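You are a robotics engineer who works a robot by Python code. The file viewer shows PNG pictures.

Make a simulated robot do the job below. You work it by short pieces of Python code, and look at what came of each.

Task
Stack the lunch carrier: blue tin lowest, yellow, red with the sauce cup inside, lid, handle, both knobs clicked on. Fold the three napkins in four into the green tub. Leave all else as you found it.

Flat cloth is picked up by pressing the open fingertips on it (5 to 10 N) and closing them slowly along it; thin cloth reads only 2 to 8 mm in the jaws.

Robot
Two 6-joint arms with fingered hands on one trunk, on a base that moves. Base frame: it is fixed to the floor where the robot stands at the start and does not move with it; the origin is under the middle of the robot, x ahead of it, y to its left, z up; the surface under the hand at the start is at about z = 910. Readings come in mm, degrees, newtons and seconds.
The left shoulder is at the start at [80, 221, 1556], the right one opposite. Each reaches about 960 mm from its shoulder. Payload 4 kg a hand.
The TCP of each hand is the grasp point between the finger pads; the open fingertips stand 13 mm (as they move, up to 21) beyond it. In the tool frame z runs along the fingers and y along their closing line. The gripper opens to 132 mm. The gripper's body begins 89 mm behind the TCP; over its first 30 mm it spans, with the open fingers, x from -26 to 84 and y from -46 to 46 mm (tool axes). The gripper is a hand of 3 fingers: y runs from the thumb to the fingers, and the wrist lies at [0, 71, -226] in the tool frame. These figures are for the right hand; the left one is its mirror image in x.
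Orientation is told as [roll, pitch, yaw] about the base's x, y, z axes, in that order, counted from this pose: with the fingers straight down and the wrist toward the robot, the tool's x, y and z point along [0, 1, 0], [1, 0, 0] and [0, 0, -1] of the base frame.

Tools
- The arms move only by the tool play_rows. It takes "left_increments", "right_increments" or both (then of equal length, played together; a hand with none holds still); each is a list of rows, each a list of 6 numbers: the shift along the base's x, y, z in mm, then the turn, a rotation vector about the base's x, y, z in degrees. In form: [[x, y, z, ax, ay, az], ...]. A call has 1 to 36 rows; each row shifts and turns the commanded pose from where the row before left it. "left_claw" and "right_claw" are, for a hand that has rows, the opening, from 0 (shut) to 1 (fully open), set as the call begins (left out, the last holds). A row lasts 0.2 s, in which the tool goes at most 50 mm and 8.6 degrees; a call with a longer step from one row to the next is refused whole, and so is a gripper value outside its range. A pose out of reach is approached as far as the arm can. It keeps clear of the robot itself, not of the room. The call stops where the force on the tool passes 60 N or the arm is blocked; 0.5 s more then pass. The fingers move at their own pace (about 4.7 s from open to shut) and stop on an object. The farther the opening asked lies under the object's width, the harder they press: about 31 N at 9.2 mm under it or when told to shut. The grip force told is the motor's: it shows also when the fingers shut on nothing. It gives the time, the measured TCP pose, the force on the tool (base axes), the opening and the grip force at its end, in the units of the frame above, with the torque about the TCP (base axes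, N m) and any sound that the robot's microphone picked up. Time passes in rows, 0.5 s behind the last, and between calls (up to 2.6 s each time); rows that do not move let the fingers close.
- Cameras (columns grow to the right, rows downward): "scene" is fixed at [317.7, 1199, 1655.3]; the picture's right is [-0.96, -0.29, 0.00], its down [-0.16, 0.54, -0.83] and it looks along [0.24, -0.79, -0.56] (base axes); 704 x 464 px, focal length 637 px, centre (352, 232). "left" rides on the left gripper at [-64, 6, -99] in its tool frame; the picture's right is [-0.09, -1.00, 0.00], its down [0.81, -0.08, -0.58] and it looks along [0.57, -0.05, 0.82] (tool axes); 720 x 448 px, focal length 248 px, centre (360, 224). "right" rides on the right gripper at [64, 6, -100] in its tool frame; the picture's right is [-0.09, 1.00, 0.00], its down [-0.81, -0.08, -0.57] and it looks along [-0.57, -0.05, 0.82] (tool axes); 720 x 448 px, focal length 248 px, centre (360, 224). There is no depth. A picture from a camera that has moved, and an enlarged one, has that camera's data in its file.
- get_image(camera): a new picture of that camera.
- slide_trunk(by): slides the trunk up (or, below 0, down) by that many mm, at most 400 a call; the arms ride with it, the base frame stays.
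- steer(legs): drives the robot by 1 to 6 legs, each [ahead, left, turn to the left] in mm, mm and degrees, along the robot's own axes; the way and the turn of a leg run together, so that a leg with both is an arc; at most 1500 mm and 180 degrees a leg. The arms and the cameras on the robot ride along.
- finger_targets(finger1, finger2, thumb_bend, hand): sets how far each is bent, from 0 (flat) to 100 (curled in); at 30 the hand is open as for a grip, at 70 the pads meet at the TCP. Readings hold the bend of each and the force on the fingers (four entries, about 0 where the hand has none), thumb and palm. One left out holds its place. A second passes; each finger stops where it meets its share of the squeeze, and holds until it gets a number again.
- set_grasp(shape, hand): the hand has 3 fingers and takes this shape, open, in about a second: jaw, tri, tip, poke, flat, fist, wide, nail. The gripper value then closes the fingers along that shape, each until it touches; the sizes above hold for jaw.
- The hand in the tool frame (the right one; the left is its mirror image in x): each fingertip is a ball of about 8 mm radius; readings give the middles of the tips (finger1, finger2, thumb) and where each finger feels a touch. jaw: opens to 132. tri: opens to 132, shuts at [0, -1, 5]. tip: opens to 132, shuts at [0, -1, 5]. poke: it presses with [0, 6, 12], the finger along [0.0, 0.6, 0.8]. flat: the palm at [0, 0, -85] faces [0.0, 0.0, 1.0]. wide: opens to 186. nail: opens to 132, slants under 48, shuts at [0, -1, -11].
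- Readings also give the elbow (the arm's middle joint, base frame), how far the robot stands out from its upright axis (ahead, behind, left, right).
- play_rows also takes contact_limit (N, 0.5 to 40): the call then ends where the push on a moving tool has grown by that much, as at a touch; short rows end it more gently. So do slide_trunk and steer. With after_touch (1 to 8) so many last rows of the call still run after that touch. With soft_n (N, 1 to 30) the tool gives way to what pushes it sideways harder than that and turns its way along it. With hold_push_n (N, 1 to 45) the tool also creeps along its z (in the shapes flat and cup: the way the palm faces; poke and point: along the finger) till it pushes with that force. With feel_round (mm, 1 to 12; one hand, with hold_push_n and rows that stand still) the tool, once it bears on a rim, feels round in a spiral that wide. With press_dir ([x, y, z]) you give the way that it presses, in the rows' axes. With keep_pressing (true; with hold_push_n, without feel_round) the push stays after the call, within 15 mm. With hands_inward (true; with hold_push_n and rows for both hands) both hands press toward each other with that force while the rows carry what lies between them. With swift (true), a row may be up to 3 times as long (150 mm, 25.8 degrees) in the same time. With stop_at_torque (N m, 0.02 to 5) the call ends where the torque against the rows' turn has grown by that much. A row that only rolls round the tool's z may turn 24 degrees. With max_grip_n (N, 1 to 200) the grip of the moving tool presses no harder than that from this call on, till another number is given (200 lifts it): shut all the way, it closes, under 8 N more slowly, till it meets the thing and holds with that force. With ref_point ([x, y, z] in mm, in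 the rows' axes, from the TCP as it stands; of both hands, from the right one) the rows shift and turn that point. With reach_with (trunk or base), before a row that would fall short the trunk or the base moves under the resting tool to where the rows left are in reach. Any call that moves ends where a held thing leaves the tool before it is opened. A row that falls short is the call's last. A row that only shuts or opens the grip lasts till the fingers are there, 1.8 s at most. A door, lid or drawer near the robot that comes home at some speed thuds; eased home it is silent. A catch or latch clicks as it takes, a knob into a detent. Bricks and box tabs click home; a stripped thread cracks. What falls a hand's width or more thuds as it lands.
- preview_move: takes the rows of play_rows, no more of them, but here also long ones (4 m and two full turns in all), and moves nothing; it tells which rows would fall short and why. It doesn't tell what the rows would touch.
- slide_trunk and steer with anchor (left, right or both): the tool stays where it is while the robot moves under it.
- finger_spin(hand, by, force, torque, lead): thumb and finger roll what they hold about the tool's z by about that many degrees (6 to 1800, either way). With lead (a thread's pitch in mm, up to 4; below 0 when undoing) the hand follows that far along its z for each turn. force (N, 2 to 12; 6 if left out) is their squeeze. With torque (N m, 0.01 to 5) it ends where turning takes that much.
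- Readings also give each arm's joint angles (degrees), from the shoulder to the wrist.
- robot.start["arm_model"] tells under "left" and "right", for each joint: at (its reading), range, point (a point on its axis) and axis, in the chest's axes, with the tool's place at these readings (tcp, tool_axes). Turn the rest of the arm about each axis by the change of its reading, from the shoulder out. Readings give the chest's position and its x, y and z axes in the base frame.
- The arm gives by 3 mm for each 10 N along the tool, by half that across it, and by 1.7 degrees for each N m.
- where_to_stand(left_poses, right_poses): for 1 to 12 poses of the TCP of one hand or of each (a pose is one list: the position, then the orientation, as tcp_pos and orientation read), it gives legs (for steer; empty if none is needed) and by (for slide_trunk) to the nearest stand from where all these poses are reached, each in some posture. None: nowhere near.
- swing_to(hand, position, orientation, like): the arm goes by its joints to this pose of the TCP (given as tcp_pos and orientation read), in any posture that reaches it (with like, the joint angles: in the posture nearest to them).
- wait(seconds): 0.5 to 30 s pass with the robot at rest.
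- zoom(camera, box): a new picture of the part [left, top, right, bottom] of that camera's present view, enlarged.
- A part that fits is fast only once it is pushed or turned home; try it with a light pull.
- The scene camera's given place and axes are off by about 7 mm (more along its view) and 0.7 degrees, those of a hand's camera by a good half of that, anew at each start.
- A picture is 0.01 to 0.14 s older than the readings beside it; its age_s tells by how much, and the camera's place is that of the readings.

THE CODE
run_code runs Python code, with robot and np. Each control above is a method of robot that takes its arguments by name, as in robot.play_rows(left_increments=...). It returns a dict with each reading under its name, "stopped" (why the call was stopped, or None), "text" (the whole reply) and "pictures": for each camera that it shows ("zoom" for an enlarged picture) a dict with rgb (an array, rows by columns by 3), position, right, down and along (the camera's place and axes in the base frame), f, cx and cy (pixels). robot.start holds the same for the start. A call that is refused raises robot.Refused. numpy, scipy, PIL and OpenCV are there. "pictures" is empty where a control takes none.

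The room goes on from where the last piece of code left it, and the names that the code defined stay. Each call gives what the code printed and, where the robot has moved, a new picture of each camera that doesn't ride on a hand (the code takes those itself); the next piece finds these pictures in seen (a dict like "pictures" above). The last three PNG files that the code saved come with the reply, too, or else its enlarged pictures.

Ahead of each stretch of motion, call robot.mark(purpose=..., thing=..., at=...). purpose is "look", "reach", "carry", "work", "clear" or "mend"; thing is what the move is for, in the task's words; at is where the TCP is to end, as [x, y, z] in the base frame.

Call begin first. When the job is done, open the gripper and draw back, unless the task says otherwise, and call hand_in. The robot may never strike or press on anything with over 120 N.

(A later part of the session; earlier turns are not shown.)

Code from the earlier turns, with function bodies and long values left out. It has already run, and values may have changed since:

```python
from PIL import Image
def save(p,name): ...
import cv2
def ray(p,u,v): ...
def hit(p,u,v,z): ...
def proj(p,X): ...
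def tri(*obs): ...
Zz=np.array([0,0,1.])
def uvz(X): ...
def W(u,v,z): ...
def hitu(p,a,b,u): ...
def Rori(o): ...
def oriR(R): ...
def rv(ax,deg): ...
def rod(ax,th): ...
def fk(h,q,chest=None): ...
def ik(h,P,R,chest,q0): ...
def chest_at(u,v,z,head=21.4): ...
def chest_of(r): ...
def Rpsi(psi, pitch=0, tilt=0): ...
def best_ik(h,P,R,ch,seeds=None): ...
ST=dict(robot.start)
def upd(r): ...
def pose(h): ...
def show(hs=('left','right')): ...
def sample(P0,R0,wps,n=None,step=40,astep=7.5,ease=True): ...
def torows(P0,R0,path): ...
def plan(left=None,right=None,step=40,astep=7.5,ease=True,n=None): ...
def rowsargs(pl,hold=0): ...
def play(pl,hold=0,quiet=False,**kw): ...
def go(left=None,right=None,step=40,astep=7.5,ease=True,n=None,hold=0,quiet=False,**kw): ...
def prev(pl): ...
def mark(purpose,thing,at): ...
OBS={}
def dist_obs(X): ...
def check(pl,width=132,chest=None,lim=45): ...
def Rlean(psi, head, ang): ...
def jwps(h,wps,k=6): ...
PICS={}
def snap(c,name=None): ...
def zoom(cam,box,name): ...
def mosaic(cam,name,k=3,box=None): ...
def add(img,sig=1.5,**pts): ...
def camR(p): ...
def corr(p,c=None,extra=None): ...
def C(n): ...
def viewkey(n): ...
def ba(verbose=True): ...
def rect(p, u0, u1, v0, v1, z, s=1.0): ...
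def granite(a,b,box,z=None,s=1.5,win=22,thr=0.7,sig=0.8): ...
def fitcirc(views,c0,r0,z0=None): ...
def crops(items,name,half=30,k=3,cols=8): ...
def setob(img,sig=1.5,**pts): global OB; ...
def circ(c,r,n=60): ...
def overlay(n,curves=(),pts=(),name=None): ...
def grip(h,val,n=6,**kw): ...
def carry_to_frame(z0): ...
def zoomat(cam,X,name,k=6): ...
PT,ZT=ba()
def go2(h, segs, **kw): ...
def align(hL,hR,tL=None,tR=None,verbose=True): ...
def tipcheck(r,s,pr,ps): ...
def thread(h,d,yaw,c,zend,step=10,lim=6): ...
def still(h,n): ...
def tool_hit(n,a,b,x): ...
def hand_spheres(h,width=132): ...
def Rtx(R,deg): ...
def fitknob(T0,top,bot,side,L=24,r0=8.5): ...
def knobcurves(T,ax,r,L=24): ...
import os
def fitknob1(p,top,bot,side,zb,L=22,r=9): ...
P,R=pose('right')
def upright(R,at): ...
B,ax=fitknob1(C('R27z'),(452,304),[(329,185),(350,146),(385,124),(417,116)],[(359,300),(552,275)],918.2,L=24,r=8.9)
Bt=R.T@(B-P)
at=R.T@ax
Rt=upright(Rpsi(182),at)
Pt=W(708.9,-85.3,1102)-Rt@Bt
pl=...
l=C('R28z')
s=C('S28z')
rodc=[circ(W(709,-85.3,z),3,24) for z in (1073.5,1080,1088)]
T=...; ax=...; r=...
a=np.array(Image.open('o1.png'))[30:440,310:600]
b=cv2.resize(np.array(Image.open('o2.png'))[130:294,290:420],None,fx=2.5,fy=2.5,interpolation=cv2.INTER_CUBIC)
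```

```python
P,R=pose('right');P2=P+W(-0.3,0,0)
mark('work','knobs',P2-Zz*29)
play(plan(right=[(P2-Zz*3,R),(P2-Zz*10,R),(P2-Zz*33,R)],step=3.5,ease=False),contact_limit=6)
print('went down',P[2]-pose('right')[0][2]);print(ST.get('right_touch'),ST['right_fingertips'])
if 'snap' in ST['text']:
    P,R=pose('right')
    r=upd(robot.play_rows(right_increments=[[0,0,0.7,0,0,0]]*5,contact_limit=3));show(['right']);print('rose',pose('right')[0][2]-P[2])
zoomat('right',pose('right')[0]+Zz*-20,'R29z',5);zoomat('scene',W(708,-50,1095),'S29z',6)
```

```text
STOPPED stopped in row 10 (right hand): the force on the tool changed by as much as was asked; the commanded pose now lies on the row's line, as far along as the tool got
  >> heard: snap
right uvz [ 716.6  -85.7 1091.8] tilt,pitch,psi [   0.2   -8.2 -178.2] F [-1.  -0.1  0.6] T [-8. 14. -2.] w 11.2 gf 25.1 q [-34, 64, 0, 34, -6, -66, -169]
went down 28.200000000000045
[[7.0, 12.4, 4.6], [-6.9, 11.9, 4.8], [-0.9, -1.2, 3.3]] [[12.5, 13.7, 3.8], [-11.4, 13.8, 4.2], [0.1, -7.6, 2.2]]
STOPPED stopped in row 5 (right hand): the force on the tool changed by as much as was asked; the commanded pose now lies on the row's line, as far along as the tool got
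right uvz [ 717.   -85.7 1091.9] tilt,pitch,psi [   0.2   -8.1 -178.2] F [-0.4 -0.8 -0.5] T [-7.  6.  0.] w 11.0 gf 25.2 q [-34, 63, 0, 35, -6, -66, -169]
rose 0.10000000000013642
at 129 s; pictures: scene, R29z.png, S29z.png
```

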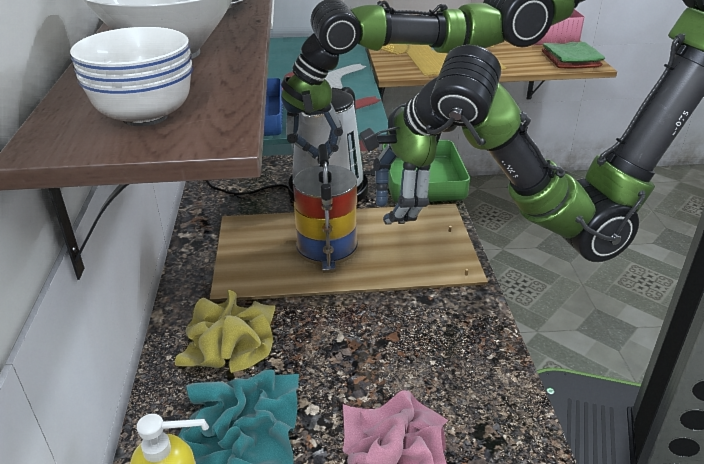

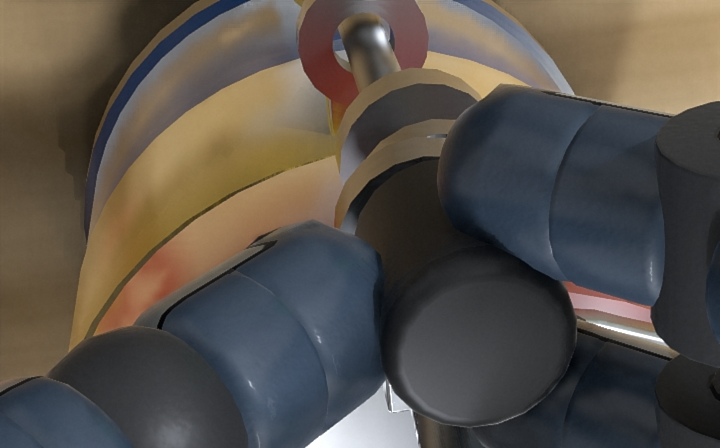

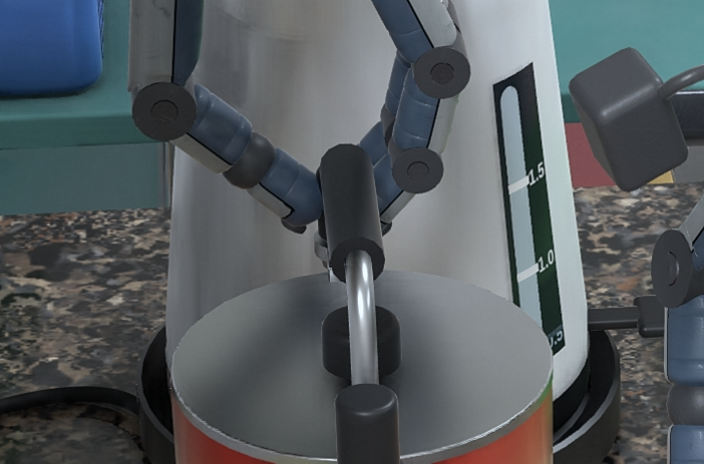

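```python
mark('clear','knobs',W(640,-90,1150))
P,R=pose('right')
play({'right':still('right',3)+sample(P,R,[(P+Zz*25,R),(P+W(-12,-4,50),R),(W(650,-95,1155),Rpsi(175))],None,22)},right_claw=0.24)
def topview(n,box,z=None,s=1.5,name='top',grid=50,ret=False):
    u0,u1,v0,v1=box;I=rect(C(n),*box,z or ZT+2,s).copy()
    for u in np.arange(np.ceil(u0/grid)*grid,u1,grid):
        y=int((u1-u)*s);cv2.line(I,(0,y),(12,y),(255,255,255),1);cv2.putText(I,str(int(u)),(14,y+4),0,0.4,(255,255,255),1)
        for v in np.arange(np.ceil(v0/grid)*grid,v1,grid): cv2.drawMarker(I,(int((v1-v)*s),y),(255,255,255),cv2.MARKER_CROSS,5,1)
    for v in np.arange(np.ceil(v0/grid)*grid,v1,grid):
        x=int((v1-v)*s);cv2.line(I,(x,0),(x,10),(255,255,255),1);cv2.putText(I,str(int(v)),(x-12,22),0,0.4,(255,255,255),1)
    if ret: return I
    Image.fromarray(I).save(name+'.png')
mosaic('scene','MS30',3,(100,232,580,464))
topview('MS30',(380,1040,60,620),s=1.5,name='top1')
ml=C('ML1');mr=C('MR1')
for z in (965,975,985): print(z,'tub rim',[uvz(hit(ml,a,b,z)) for a,b in[(1075,828),(868,990),(1075,1110),(1265,978)]],uvz(hit(mr,965,306,z)),uvz(hit(C('R24'),110,88,z)))
```

```text
right uvz [ 649.2  -94.8 1155.5] tilt,pitch,psi [  0.    0.1 174.9] F [ 0.5 -1.   0. ] T [17. 11.  5.] w 32.8 gf 0.0 q [-36, 46, 0, 79, -12, -86, -164]
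965 tub rim [array([ 553.2, -174.6,  965. ]), array([ 402.2, -174. ,  965. ]), array([ 401.1, -352. ,  965. ]), array([ 557.2, -351.6,  965. ])] [ 551.5 -180.7  965. ] [ 541.1 -171.5  965. ]
975 tub rim [array([ 557.4, -167.3,  975. ]), array([ 411.5, -166.7,  975. ]), array([ 410.4, -338.8,  975. ]), array([ 561.3, -338.4,  975. ])] [ 545.1 -183.1  975. ] [ 533.7 -171.8  975. ]
985 tub rim [array([ 561.7, -160.1,  985. ]), array([ 420.8, -159.4,  985. ]), array([ 419.7, -325.5,  985. ]), array([ 565.4, -325.1,  985. ])] [ 538.7 -185.4  985. ] [ 526.3 -172.   985. ]
at 132 s; pictures: scene, top1.png
```

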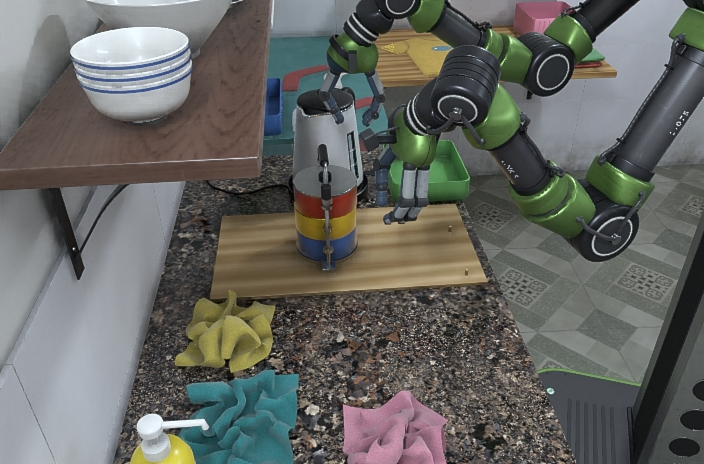

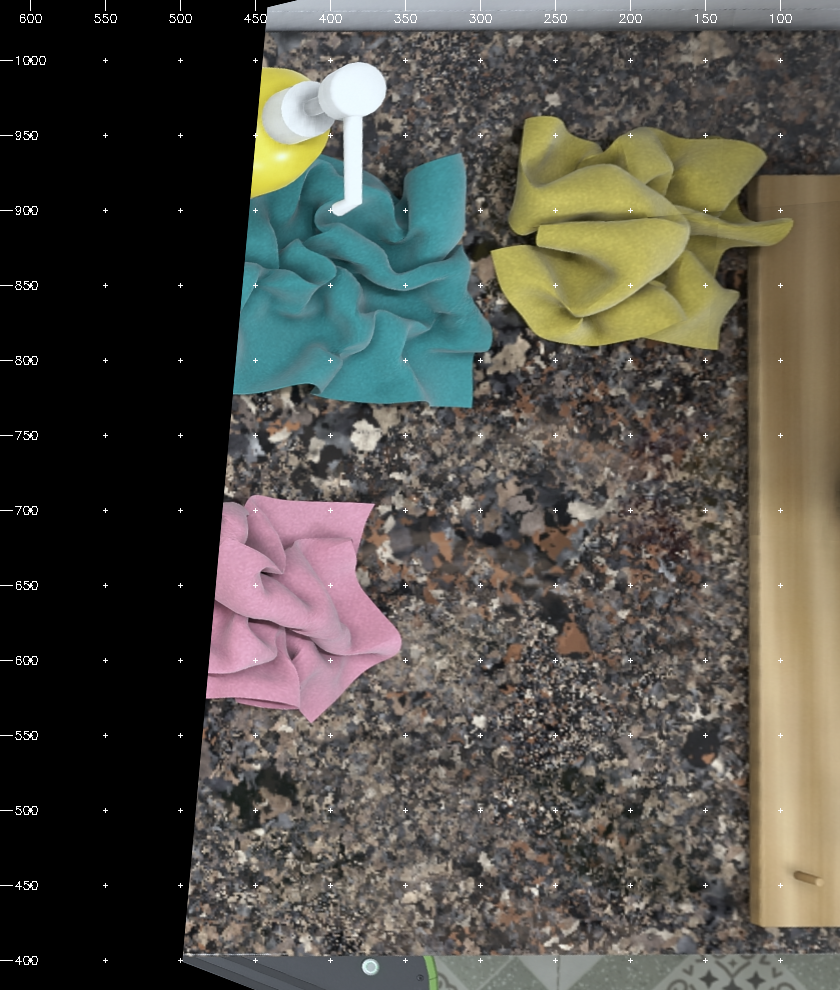

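```python
snap('right','R30');snap('left','L30')
print([uvz(hit(C('MR20'),a,b,ZT)) for a,b in [(750,840),(720,855),(520,868)]], [uvz(hit(C('R23'),a,b,ZT)) for a,b in [(300,371),(400,366),(315,378),(290,352)]])
topview('MS30',(760,1000,80,320),s=3.5,z=925,name='top1')
Image.fromarray(PICS['MS30']['rgb'][130:,150:1150]).save('o1.png')
```

```text
[array([485.2, 608. , 911. ]), array([521.4, 650.1, 911. ]), array([754.9, 665.8, 911. ])] [array([921.6, 602.1, 911. ]), array([659.5, 599.5, 911. ]), array([890.2, 645.3, 911. ]), array([923.3, 505.2, 911. ])]
at 132 s; pictures: L30.png, top1.png, o1.png
```

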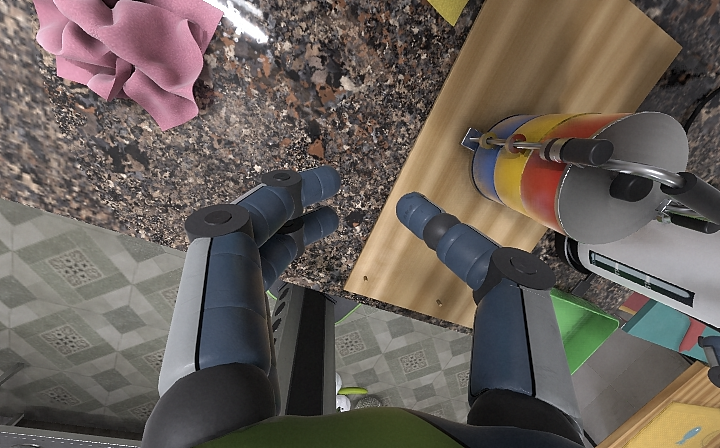

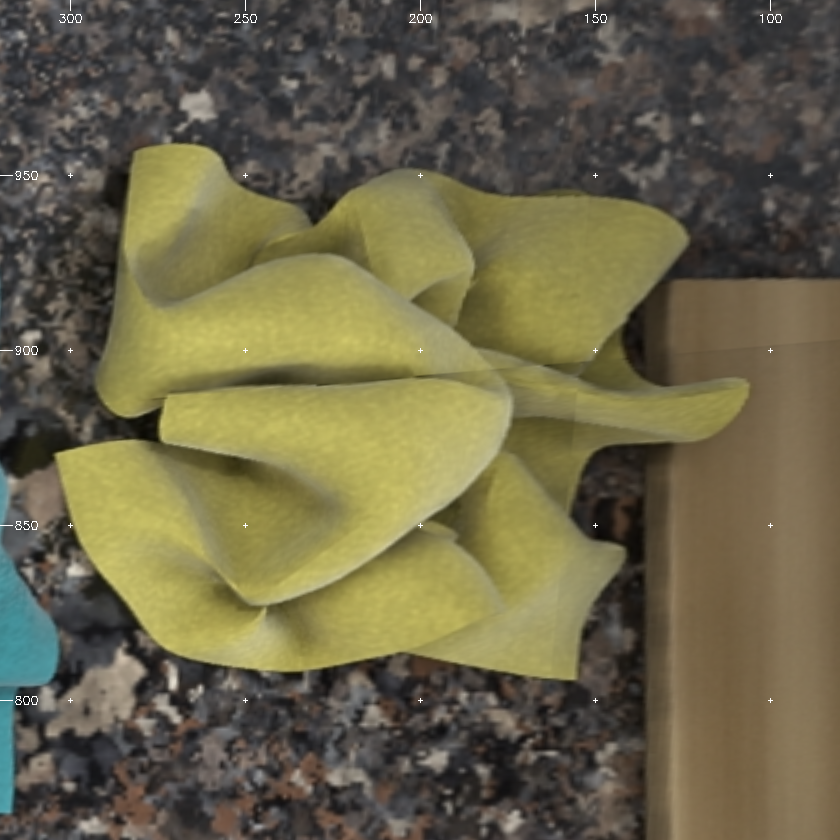

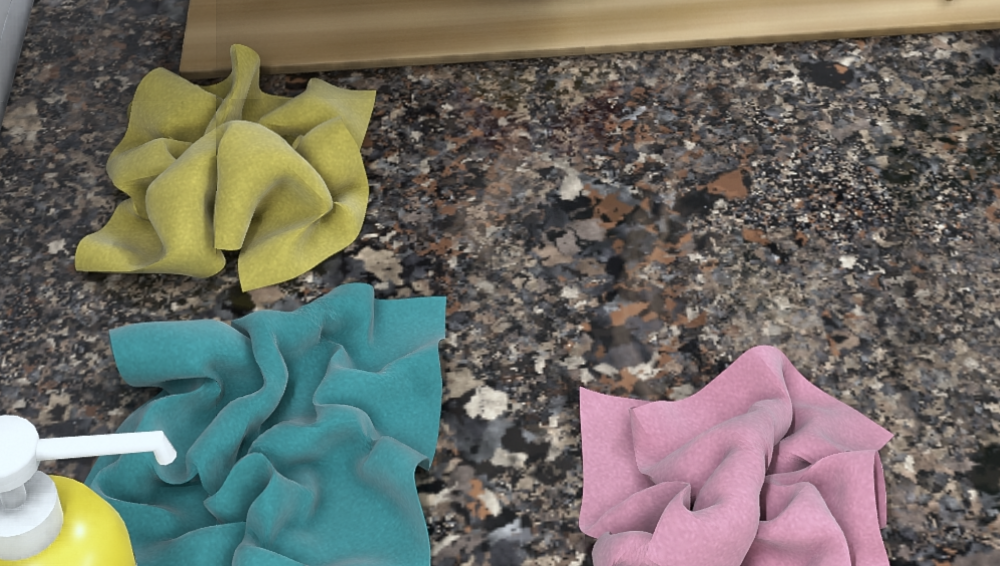

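```python
m=C('MR20')
print('base corner',[uvz(hit(m,a,b,z)) for a,b in[(1030,275),(869,215)] for z in(200,300)])
print('stool',[uvz(hit(m,a,b,z)) for a,b in[(1250,590),(1310,558),(1330,805)] for z in(0,450)])
m=C('L20');print('stool L20',[uvz(hit(m,a,b,z)) for a,b in[(130,350),(25,415),(55,352)] for z in(0,450)])
m=C('L14');print('L14',[uvz(hit(m,a,b,z)) for a,b in[(100,375),(5,425),(120,398)] for z in(0,450)])
def scan(ur,vr,zc,psi,poses):
    ch=chest_at(ur,vr,zc);out=[]
    for h,p,lean in poses:
        sg=1 if h=='left' else -1
        r=best_ik(h,W(*p),Rlean(psi,0,lean),ch,[[-10,20,0,90,30*sg,-80,psi*sg]])
        out.append('--' if r is None else int(r[0]))
    return out
poses=[('left',(480,420,924),0),('right',(480,200,924),0),('left',(575,490,924),0),('right',(560,410,924),0),('left',(480,420,1170),20),('right',(480,200,1170),20),('left',(620,420,1040),10),('right',(620,200,1040),10),('left',(785,470,924),0),('right',(785,315,924),0),('right',(820,160,924),0),('left',(860,295,924),0),('right',(478,-266,930),0),('right',(478,-266,1180),15)]
for ur in (20,70):
  for zc in (1400,1450,1520):
    for psi in (90,110,135): print(ur,zc,psi,scan(ur,300,zc,psi,poses))
```

```text
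base corner [array([-76.9, 281.4, 200. ]), array([-18.1, 246.5, 300. ]), array([216.8, 152.1, 200. ]), array([243. , 131.5, 300. ])]
stool [array([-1221.5,  1524.6,     0. ]), array([-536.9,  887.5,  450. ]), array([-1334.5,  1376.6,     0. ]), array([-603.7,  800. ,  450. ]), array([-2625.1,  3535.8,     0. ]), array([-1366.6,  2076.4,   450. ])]
stool L20 [array([-1470.6,  1792. ,     0. ]), array([-551.6, 1087.6,  450. ]), array([-3048.6,  3593. ,     0. ]), array([-1467.3,  2132.8,   450. ]), array([-1552.9,  2413.9,     0. ]), array([-599.3, 1448.5,  450. ])]
L14 [array([-967.7, 1567.3,    0. ]), array([-301.1,  955.8,  450. ]), array([-1564.6,  2426.8,     0. ]), array([-666.4, 1481.9,  450. ]), array([-1203.8,  1506.1,     0. ]), array([-445.6,  918.4,  450. ])]
20 1400 90 [7, '--', 5, '--', '--', '--', 5, '--', '--', '--', '--', '--', 26, 0]
20 1400 110 [19, 0, 16, 1, '--', '--', 15, 4, 31, '--', '--', '--', 20, 7]
20 1400 135 [23, 14, 28, 14, '--', 0, 24, 17, 42, '--', '--', '--', '--', 0]
20 1450 90 [13, '--', 10, '--', '--', '--', 10, '--', '--', '--', '--', '--', 33, 7]
20 1450 110 [25, 6, 22, 7, 2, '--', 22, 8, '--', '--', '--', '--', 23, 14]
20 1450 135 [26, 21, 35, 20, '--', 5, 27, 22, 35, '--', '--', '--', '--', '--']
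20 1520 90 [22, 3, 19, 14, 5, '--', 18, 4, '--', '--', '--', '--', 43, 17]
20 1520 110 [35, 15, 31, 18, 7, '--', 30, 16, '--', '--', '--', '--', 28, 19]
20 1520 135 [31, 30, 43, 30, 4, 11, 31, 31, '--', '--', '--', '--', '--', '--']
70 1400 90 [7, '--', 2, '--', '--', '--', 2, '--', 20, '--', '--', '--', 26, '--']
70 1400 110 [19, '--', 14, '--', '--', '--', 13, 0, 30, '--', 30, '--', 16, 3]
70 1400 135 [18, 12, 27, 9, '--', '--', 22, 13, 37, 36, 41, '--', '--', '--']
70 1450 90 [13, '--', 8, '--', '--', '--', 8, '--', 28, '--', '--', '--', 33, 5]
70 1450 110 [26, 3, 20, 2, '--', '--', 19, 5, 36, '--', '--', '--', 18, 11]
70 1450 135 [25, 19, 34, 15, '--', 0, 25, 19, 41, 21, 36, '--', '--', '--']
70 1520 90 [22, 0, 17, 4, 2, '--', 16, 0, '--', '--', '--', '--', 43, 15]
70 1520 110 [36, 12, 29, 11, '--', '--', 29, 12, 23, '--', '--', '--', 22, 16]
70 1520 135 [30, 28, 43, 24, '--', 5, 30, 28, 41, '--', '--', '--', '--', '--']
at 132 s; pictures: none, as the robot has not moved
```

```python
def scan(ur,vr,zc,psi,poses):
    ch=chest_at(ur,vr,zc);out=[]
    for h,p,lean,*o in poses:
        sg=1 if h=='left' else -1
        ps=o[0] if o else psi*sg
        r=best_ik(h,W(*p),Rlean(ps,0,lean),ch,[[-10,20,0,90,30*np.sign(ps)*sg,-80,ps*sg]])
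        out.append('--' if r is None else int(r[0]))
    return out
poses=poses[:-2]+[('right',(478,-266,930),0,-90),('right',(478,-266,1180),15,-90),('right',(478,-266,930),0,-180),('right',(478,-266,1180),0,-180)]
for ur in (20,70):
  for zc in (1400,1450,1520,1580):
    for psi in (90,110,135): print(ur,zc,psi,scan(ur,300,zc,psi,poses))
```

```text
20 1400 90 [7, 9, 5, 28, '--', '--', 5, 6, '--', '--', '--', '--', '--', '--', 29, '--']
20 1400 110 [19, 20, 16, 29, '--', '--', 15, 16, 31, '--', '--', '--', '--', '--', 29, '--']
20 1400 135 [23, 21, 28, 2, '--', '--', 24, 23, 42, 29, 21, '--', '--', '--', 29, '--']
20 1450 90 [13, 15, 10, 34, '--', '--', 10, 11, '--', '--', '--', '--', '--', '--', 36, 3]
20 1450 110 [25, 27, 22, 32, 2, 3, 22, 22, '--', '--', '--', '--', '--', '--', 36, 3]
20 1450 135 [26, 24, 35, 3, '--', 0, 27, 25, 35, '--', '--', '--', '--', '--', 36, 3]
20 1520 90 [22, 24, 19, 44, 5, 6, 18, 20, '--', '--', '--', '--', 0, '--', 44, 12]
20 1520 110 [35, 36, 31, 38, 7, 7, 30, 31, '--', '--', '--', '--', 0, '--', 44, 12]
20 1520 135 [31, 29, 43, 5, 4, 5, 31, 30, '--', '--', '--', '--', 0, '--', 44, 12]
20 1580 90 [30, 31, 27, 48, 14, 15, 26, 27, '--', '--', '--', '--', 12, '--', 51, 19]
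20 1580 110 [43, 44, 39, 44, 12, 13, 38, 39, '--', '--', '--', '--', 12, '--', 51, 19]
20 1580 135 [36, 33, 49, 8, 10, 11, 36, 34, '--', '--', '--', '--', 12, '--', 51, 19]
70 1400 90 [7, 8, 2, 26, '--', '--', 2, 3, 20, 35, 22, '--', '--', '--', 25, '--']
70 1400 110 [19, 20, 14, 25, '--', '--', 13, 14, 30, 43, 37, '--', '--', '--', 25, '--']
70 1400 135 [18, 18, 27, '--', '--', '--', 22, 21, 37, 22, 38, '--', '--', '--', 25, '--']
70 1450 90 [13, 15, 8, 33, '--', '--', 8, 9, 28, '--', '--', '--', '--', '--', 32, '--']
70 1450 110 [26, 27, 20, 28, '--', '--', 19, 20, 36, 36, 26, '--', '--', '--', 32, '--']
70 1450 135 [25, 22, 34, '--', '--', '--', 25, 24, 41, 26, 43, '--', '--', '--', 32, '--']
70 1520 90 [22, 24, 17, 42, 2, 2, 16, 18, '--', '--', '--', '--', '--', '--', 41, 8]
70 1520 110 [36, 37, 29, 33, '--', 0, 29, 30, 23, '--', '--', '--', '--', '--', 41, 8]
70 1520 135 [30, 27, 43, 0, '--', '--', 30, 28, 41, 21, '--', '--', '--', '--', 41, 8]
70 1580 90 [30, 32, 25, 51, 8, 8, 24, 25, '--', '--', '--', '--', 5, '--', 50, 15]
70 1580 110 [44, 45, 37, 39, 6, 6, 37, 38, '--', '--', '--', '--', 5, '--', 50, 15]
70 1580 135 [35, 31, 48, 2, 4, 4, 34, 32, '--', '--', '--', '--', 5, '--', 50, 15]
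at 132 s; pictures: none, as the robot has not moved
```

```python
mark('reach','napkins',W(540,-20,1140))
upd(robot.slide_trunk(by=110,anchor='both'));show()
OBS['handle']=('box',(699,-95,1070),(718,66,1127))
pl=plan(right=jwps('right',[(W(585,-90,1150),Rlean(100,15,14)),(W(570,-60,1140),Rlean(25,20,42)),(W(555,-35,1125),Rlean(-45,20,36)),(W(545,-10,1110),Rlean(-105,10,12))]),step=40,astep=8.3)
check(pl,34);print(len(pl['right']));print(uvz(np.array([p for p,_ in pl['right']]))[::4])
if len(pl['right'])<=36: prev(pl)
```

```text
left uvz [ 619.8  200.  1139.5] tilt,pitch,psi [-13.8   5.  109.6] F [-1.3  0.7 -0.7] T [-14. -21.  -2.] w 30.2 gf 0.2 q [35, 7, 0, 116, 44, -99, 109]
right uvz [ 649.2  -94.6 1154.8] tilt,pitch,psi [  0.1   0.  174.9] F [ 1.  -0.3  0.9] T [ 5. 20.  1.] w 32.8 gf 0.1 q [-36, 39, 0, 72, -13, -73, -161]
right 37 rows; joint margin 0 err 0.0 q [-38, 22, 0, 90, 33, -79, 121] {'handle': (31, 0, 10)}
37
[[ 640.9  -96.3 1153.5]
 [ 596.3  -96.3 1150.2]
 [ 583.7  -90.3 1149.7]
 [ 588.4  -84.2 1150.3]
 [ 580.   -66.8 1148.4]
 [ 567.5  -57.7 1135.4]
 [ 558.8  -36.  1128.5]
 [ 555.2  -36.7 1124.1]
 [ 549.   -40.6 1111.2]
 [ 545.   -10.  1110. ]]
at 135 s; pictures: scene
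```

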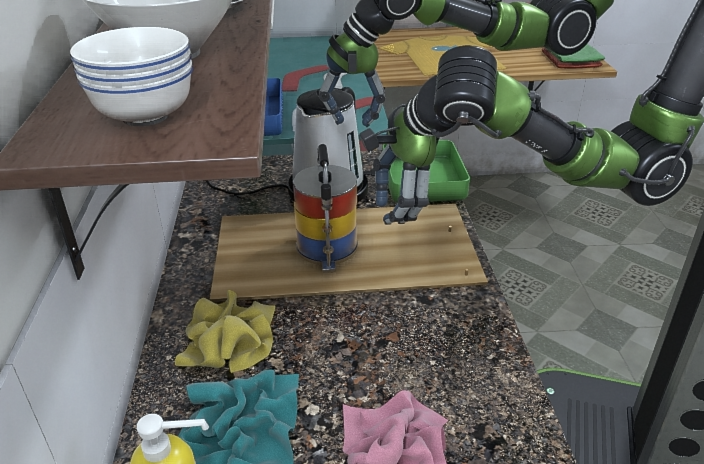

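```python
pl=plan(right=jwps('right',[(W(585,-90,1150),Rlean(100,15,17)),(W(575,-60,1130),Rlean(25,22,47)),(W(560,-30,1115),Rlean(-40,20,38)),(W(550,0,1100),Rlean(-92,10,14))]),step=40,astep=8.3)
check(pl,34)
t=robot.preview_move(**rowsargs(pl))['text'];print(t.split('\n')[0])
if 'every row' in t:
    play(pl,right_claw=0.34)
    r=upd(robot.steer(legs=[[-37,302,21.4]],anchor='both'));show()
    print(ST['robot x, y, heading'],uvz(np.array(ST['chest position'])))
    snap('left','L31');snap('right','R31')
```

```text
right 36 rows; joint margin 7 err 0.0 q [-38, 24, 0, 85, 36, -83, 108] {'handle': (31, 0, 10)}
every row is in reach
right uvz [ 549.2    0.2 1101. ] tilt,pitch,psi [ 13.5   3.1 -91.6] F [-4.2 -8.9 -5.8] T [136. -92. -15.] w 44.5 gf 0.1 q [-39, 24, 0, 86, 36, -83, 109]
left uvz [ 620.1  193.4 1140.5] tilt,pitch,psi [-13.7   4.9 109. ] F [-1.6  0.8 -0.2] T [-13. -23.  -3.] w 30.2 gf 0.1 q [-30, 24, 0, 94, 19, -74, 138]
right uvz [ 547.8   -6.2 1100.7] tilt,pitch,psi [ 13.5   3.4 -92. ] F [ -2.1 -10.9  -6.7] T [172. -68.  -5.] w 44.5 gf 0.1 q [23, 10, 0, 107, 50, -113, 86]
[-92.2, 292.1, 20.7] [  25.4  301.6 1561.5]
at 149 s; pictures: scene, L31.png, R31.png
```

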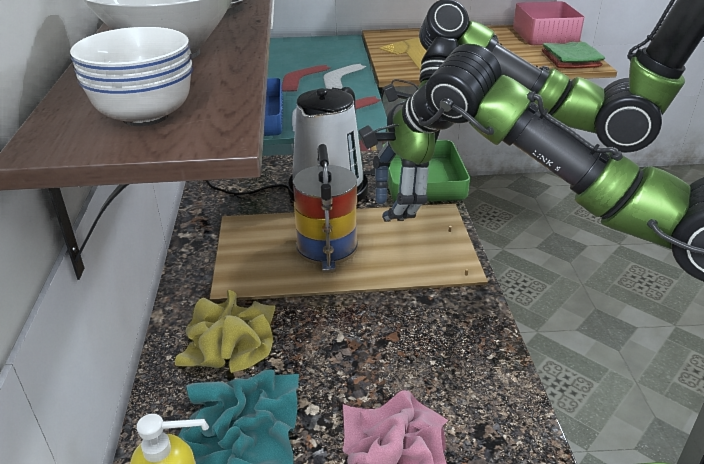

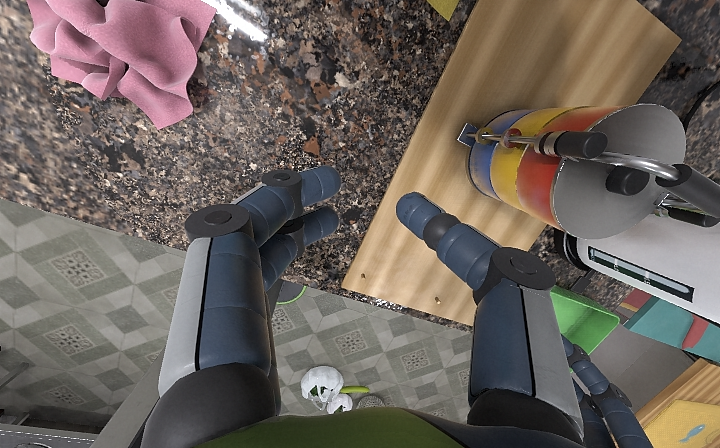

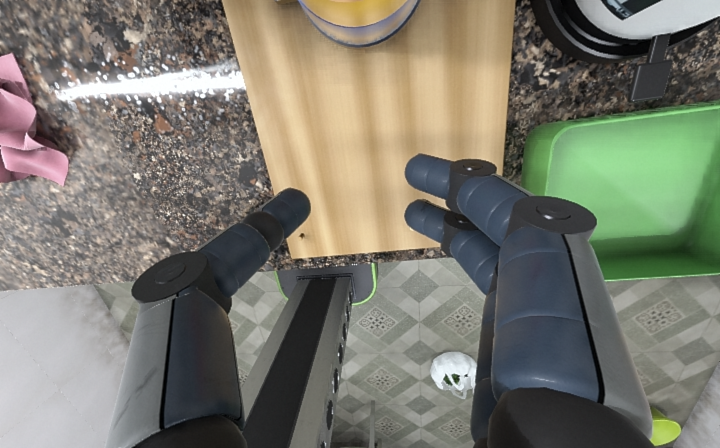

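```python
def gcheck(a,b,box):
    m=granite(a,b,box)
    if not m: print('no match');return
    e=np.array([uvz(hit(C(o[0]),o[1],o[2],ZT)-hit(C(o[3]),o[4],o[5],ZT))[:2] for o in m]);print(a,b,len(m),np.median(e,0),e.std(0))
gcheck('L31','MS1',(400,780,120,480));gcheck('R31','MS1',(400,780,120,480))
OBS['soap']=('cyl',960,520,38,910,1110)
pl=plan(left=[(W(610,330,1110),Rlean(102,0,8)),(W(590,500,1040),Rpsi(95))],right=[(W(560,150,1080),Rlean(-95,0,10)),(W(575,300,1030),Rpsi(-95))],step=36)
check(pl,45)
mark('reach','pink napkin',W(590,500,1040))
play(pl,left_claw=0.34)
mosaic('left','ML32',2);mosaic('right','MR32',2)
a=topview('ML32',(520,760,340,580),z=915,s=3,ret=True);b=topview('MR32',(520,760,340,580),z=915,s=3,ret=True)
Image.fromarray(np.hstack([a,b])).save('top1.png')
```

```text
L31 MS1 74 [-0.1  0.7] [0.1 0.2]
R31 MS1 64 [ 0.  -0.1] [0.1 0.3]
left 11 rows; joint margin 13 err 0.0 q [7, 16, 0, 89, 41, -102, 99] {}
right 11 rows; joint margin 4 err 0.0 q [-18, 18, 0, 85, 36, -86, 116] {}
left uvz [ 589.9  502.3 1040. ] tilt,pitch,psi [ 0.   0.2 95.1] F [-1.2  0.5  0.5] T [ -5. -19.  -1.] w 45.5 gf 0.0 q [7, 16, 0, 90, 41, -102, 100]
right uvz [ 576.3  302.2 1030.1] tilt,pitch,psi [ -0.1   0.1 -95.1] F [ -0.8 -11.9  -6.5] T [186. -25. -36.] w 44.5 gf 0.0 q [-18, 18, 0, 86, 36, -86, 116]
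at 153 s; pictures: scene, top1.png
```

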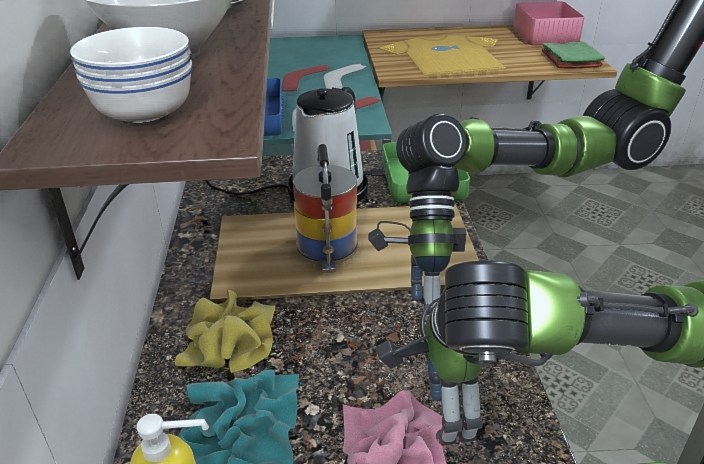

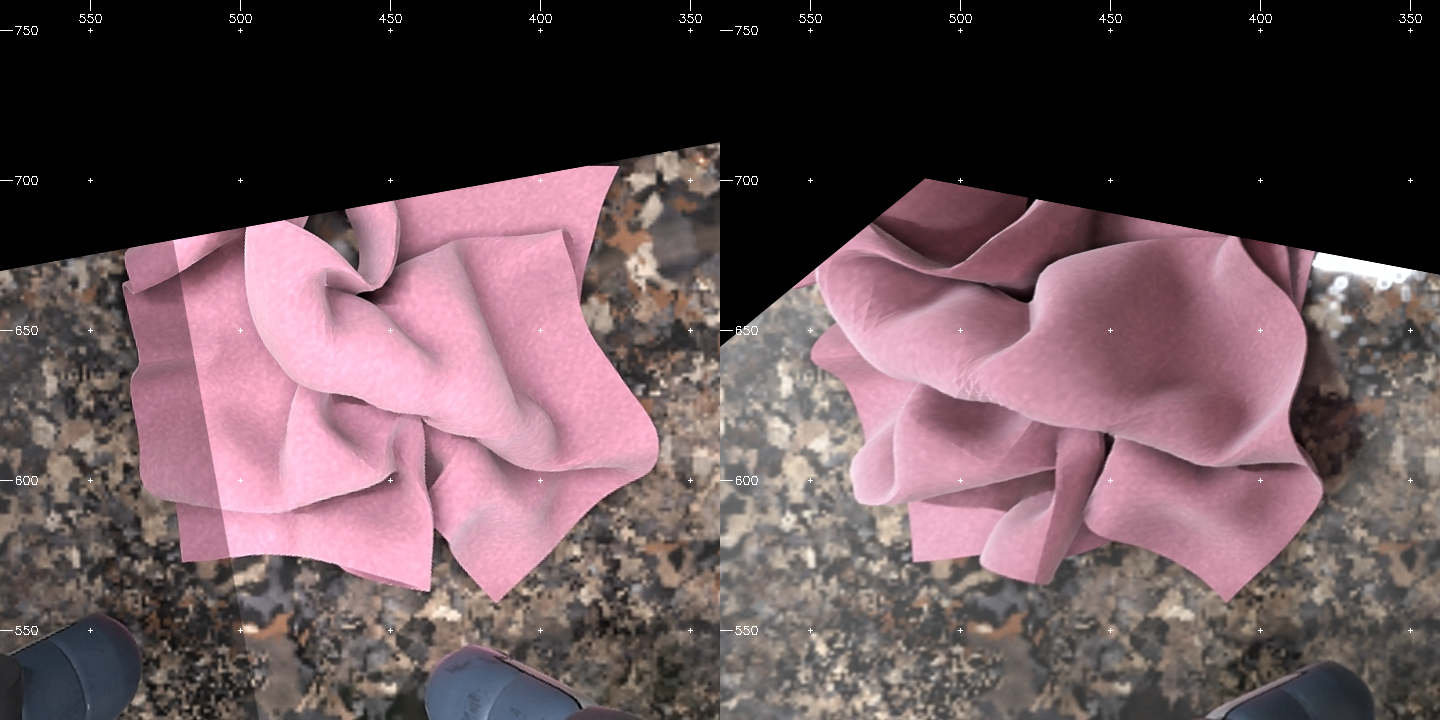

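```python
def Rp(psi,t=-1.5): return Rtx(Rpsi(psi),t)
def E(deg): return W(np.cos(np.radians(deg)),np.sin(np.radians(deg)),0)
ZC=ZT+13   # TCP height with the tips on the counter
tgt=W(560,413,0)+24*E(45)+16*E(-45)
mark('reach','pink napkin',tgt+Zz*ZC)
pl=plan(left=[(W(572,570,1035),Rpsi(95))],right=[(W(578,360,1005),Rp(-118)),(tgt+W(-5,-8,965),Rp(-134)),(tgt+Zz*(ZC+14),Rp(-135))],step=22,astep=6)
check(pl,30)
play(pl,right_claw=0.2)
go(right=[(tgt+Zz*(ZC-4),Rp(-135))],step=3,ease=False,contact_limit=5)
def fing(h): print(h,'ff',ST[h+'_finger forces'],'tips',ST[h+'_fingertips'],'touch',ST.get(h+'_touch'))
fing('right')
zoomat('right',pose('right')[0]-Zz*10,'R33z',2.5)
```

```text
left 10 rows; joint margin 8 err 0.0 q [15, 15, 0, 89, 42, -107, 93] {}
right 10 rows; joint margin 8 err 0.0 q [-34, 25, 0, 59, 10, -47, 164] {'counter': (12, 9, 10)}
left uvz [ 571.9  570.6 1035. ] tilt,pitch,psi [-0.1 -0.2 95.1] F [-1.2  0.3  1.3] T [ -1. -19.   0.] w 45.5 gf 0.0 q [15, 15, 0, 91, 42, -107, 93]
right uvz [587.8 419.5 937.4] tilt,pitch,psi [   0.    -1.6 -134.8] F [ -0.6 -13.3  -6.7] T [202. -32. -23.] w 24.5 gf 0.0 q [-34, 25, 0, 60, 10, -47, 164]
STOPPED stopped in row 6 (right hand): the force on the tool changed by as much as was asked; the commanded pose now lies on the row's line, as far along as the tool got
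right uvz [589.2 419.4 926.5] tilt,pitch,psi [   0.    -1.4 -134.8] F [ 0.1 -0.3  2. ] T [5. 4. 2.] w 24.2 gf 0.0 q [-34, 25, 0, 57, 10, -45, 163]
right ff [0.0, 0.1, 0.0, 0.0, 0.0, 0.0] tips [[12.4, 21.3, 5.8], [-12.1, 20.8, 6.2], [0.1, -22.4, 4.0]] touch [[6.9, 12.5, 4.2], [-7.0, 11.9, 4.5], [-0.6, -3.3, 3.2]]
at 158 s; pictures: scene, R33z.png
```

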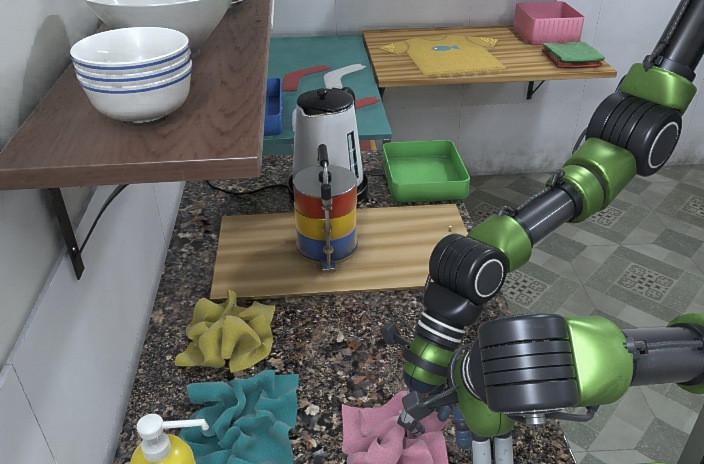

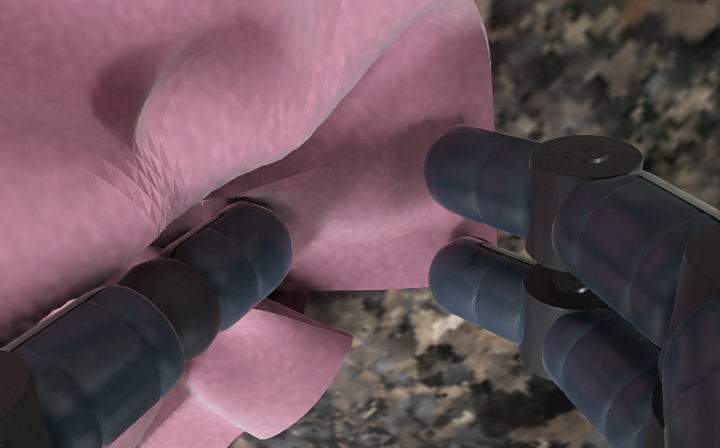

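```python
def pinch(hs,n=8,push=6,g=20):
    kw={}
    for h in hs: kw[h+'_increments']=[[0]*6]*n;kw[h+'_claw']=0
    upd(robot.play_rows(hold_push_n=push,max_grip_n=g,**kw));show(hs)
    for h in hs: fing(h)
mark('work','pink napkin',pose('right')[0])
pinch(['right'])
zoomat('right',pose('right')[0]-Zz*10,'R34z',2.5)
P,R=pose('right')
go(right=[(P+W(-2,-4,12),R),(P+W(-10,-25,30),Rp(-128))],step=8);fing('right')
zoomat('right',pose('right')[0]-Zz*10,'R35z',2.5);snap('left','L35')
```

```text
right uvz [588.6 419.3 925.4] tilt,pitch,psi [   0.1   -1.5 -134.8] F [0.7 1.2 4.3] T [-8.  6.  2.] w 0.0 gf 19.2 q [-34, 25, 0, 57, 10, -44, 163]
right ff [0.0, 0.1, 0.1, 0.0, 0.0, 0.0] tips [[12.1, 2.4, 5.6], [-12.2, 1.0, 4.6], [0.2, -2.6, 3.1]] touch [[6.9, 12.5, 4.2], [-7.0, 11.9, 4.5], [-0.6, -3.3, 3.2]]
right uvz [577.6 393.6 953.7] tilt,pitch,psi [   0.1   -1.6 -128.1] F [ 0.2 -0.1 -0.6] T [2. 3. 0.] w 0.0 gf 20.0 q [-32, 20, 0, 69, 16, -54, 154]
right ff [0.0, 0.0, 0.1, 0.1, 0.1, 0.0] tips [[12.1, 2.4, 5.6], [-12.2, 1.4, 3.9], [0.8, -2.0, 2.4]] touch [[6.9, 12.5, 4.2], [-7.0, 11.9, 4.5], [-0.6, -3.3, 3.2]]
at 164 s; pictures: scene, R34z.png, R35z.png, L35.png
```

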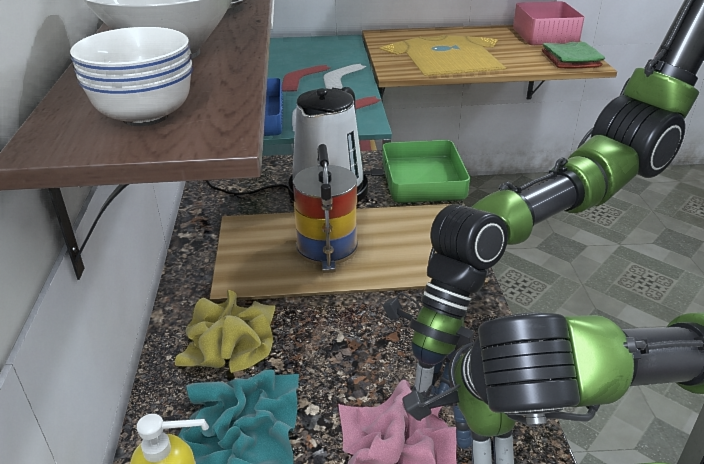

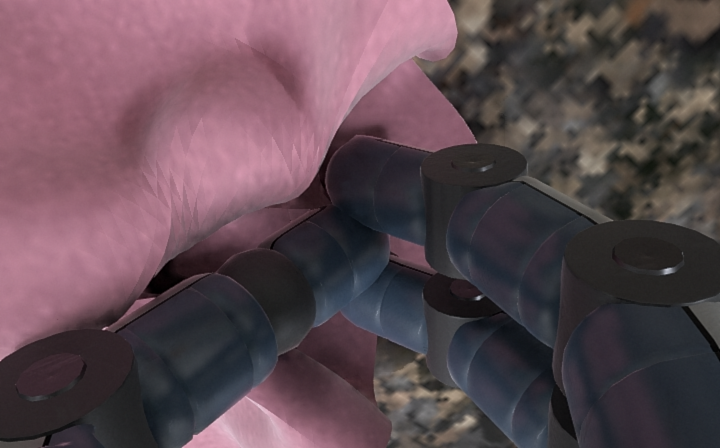

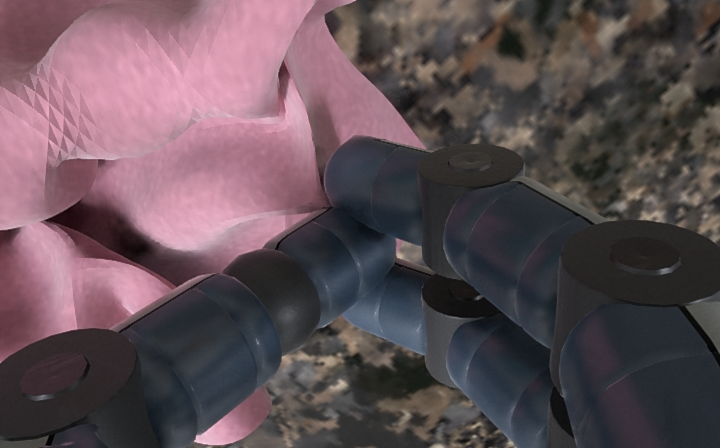

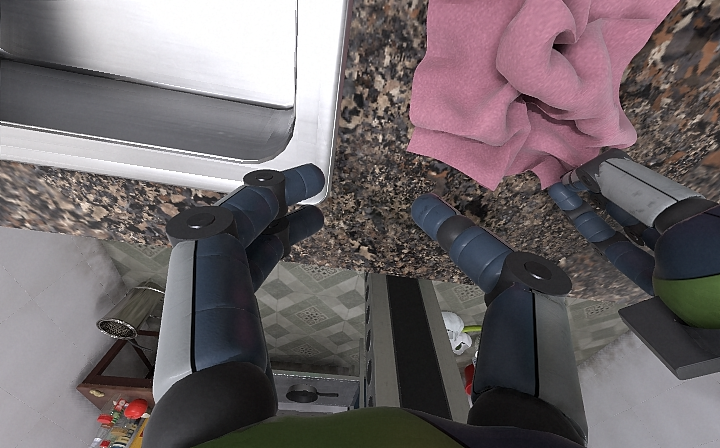

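```python
zoomat('left',pose('right')[0]-Zz*10,'L35z',4)
go(right=[(W(568,330,958),Rp(-112)),(W(565,285,955),Rp(-100))],step=16)
snap('left','L36');zoomat('scene',W(620,380,920),'S36z',2.5)
```

```text
right uvz [564.4 284.9 954.7] tilt,pitch,psi [  -0.1   -1.3 -100. ] F [0.5 2.3 0.5] T [-36.   9.   4.] w 0.0 gf 3.0 q [-18, 14, 0, 78, 35, -75, 113]
at 168 s; pictures: scene, L35z.png, L36.png, S36z.png
```

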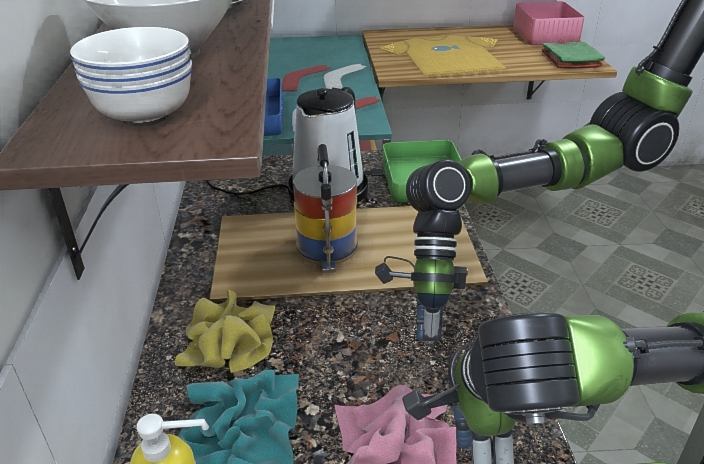

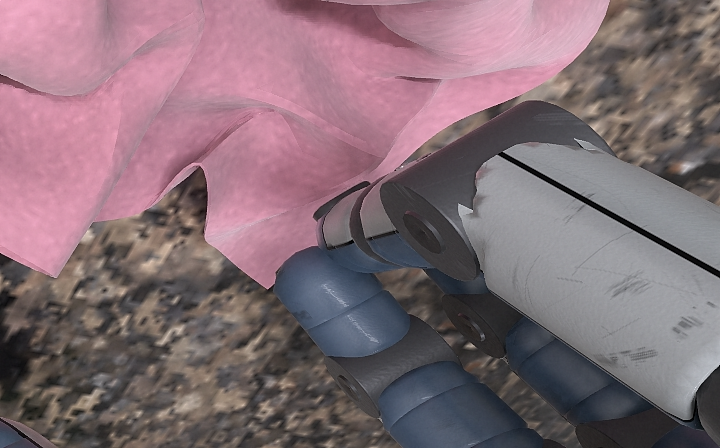

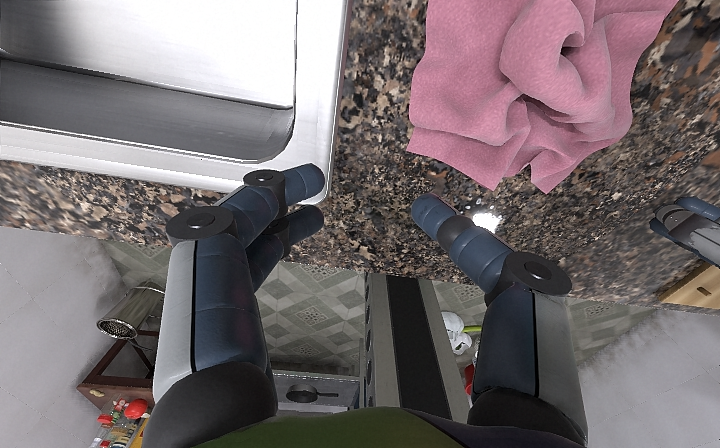

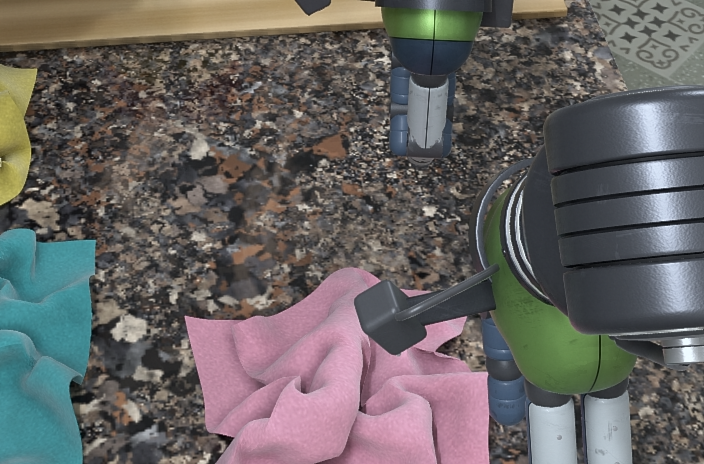

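```python
mosaic('left','ML37',3,(360,0,720,299));mosaic('right','MR37',3,(0,0,360,299))
a=topview('ML37',(520,720,330,570),z=913,s=3,ret=True);b=topview('MR37',(520,720,330,570),z=913,s=3,ret=True)
Image.fromarray(np.hstack([a,b])).save('top1.png');save(PICS['ML37'],'o1.png')
```

```text
at 171 s; pictures: top1.png, o1.png
```

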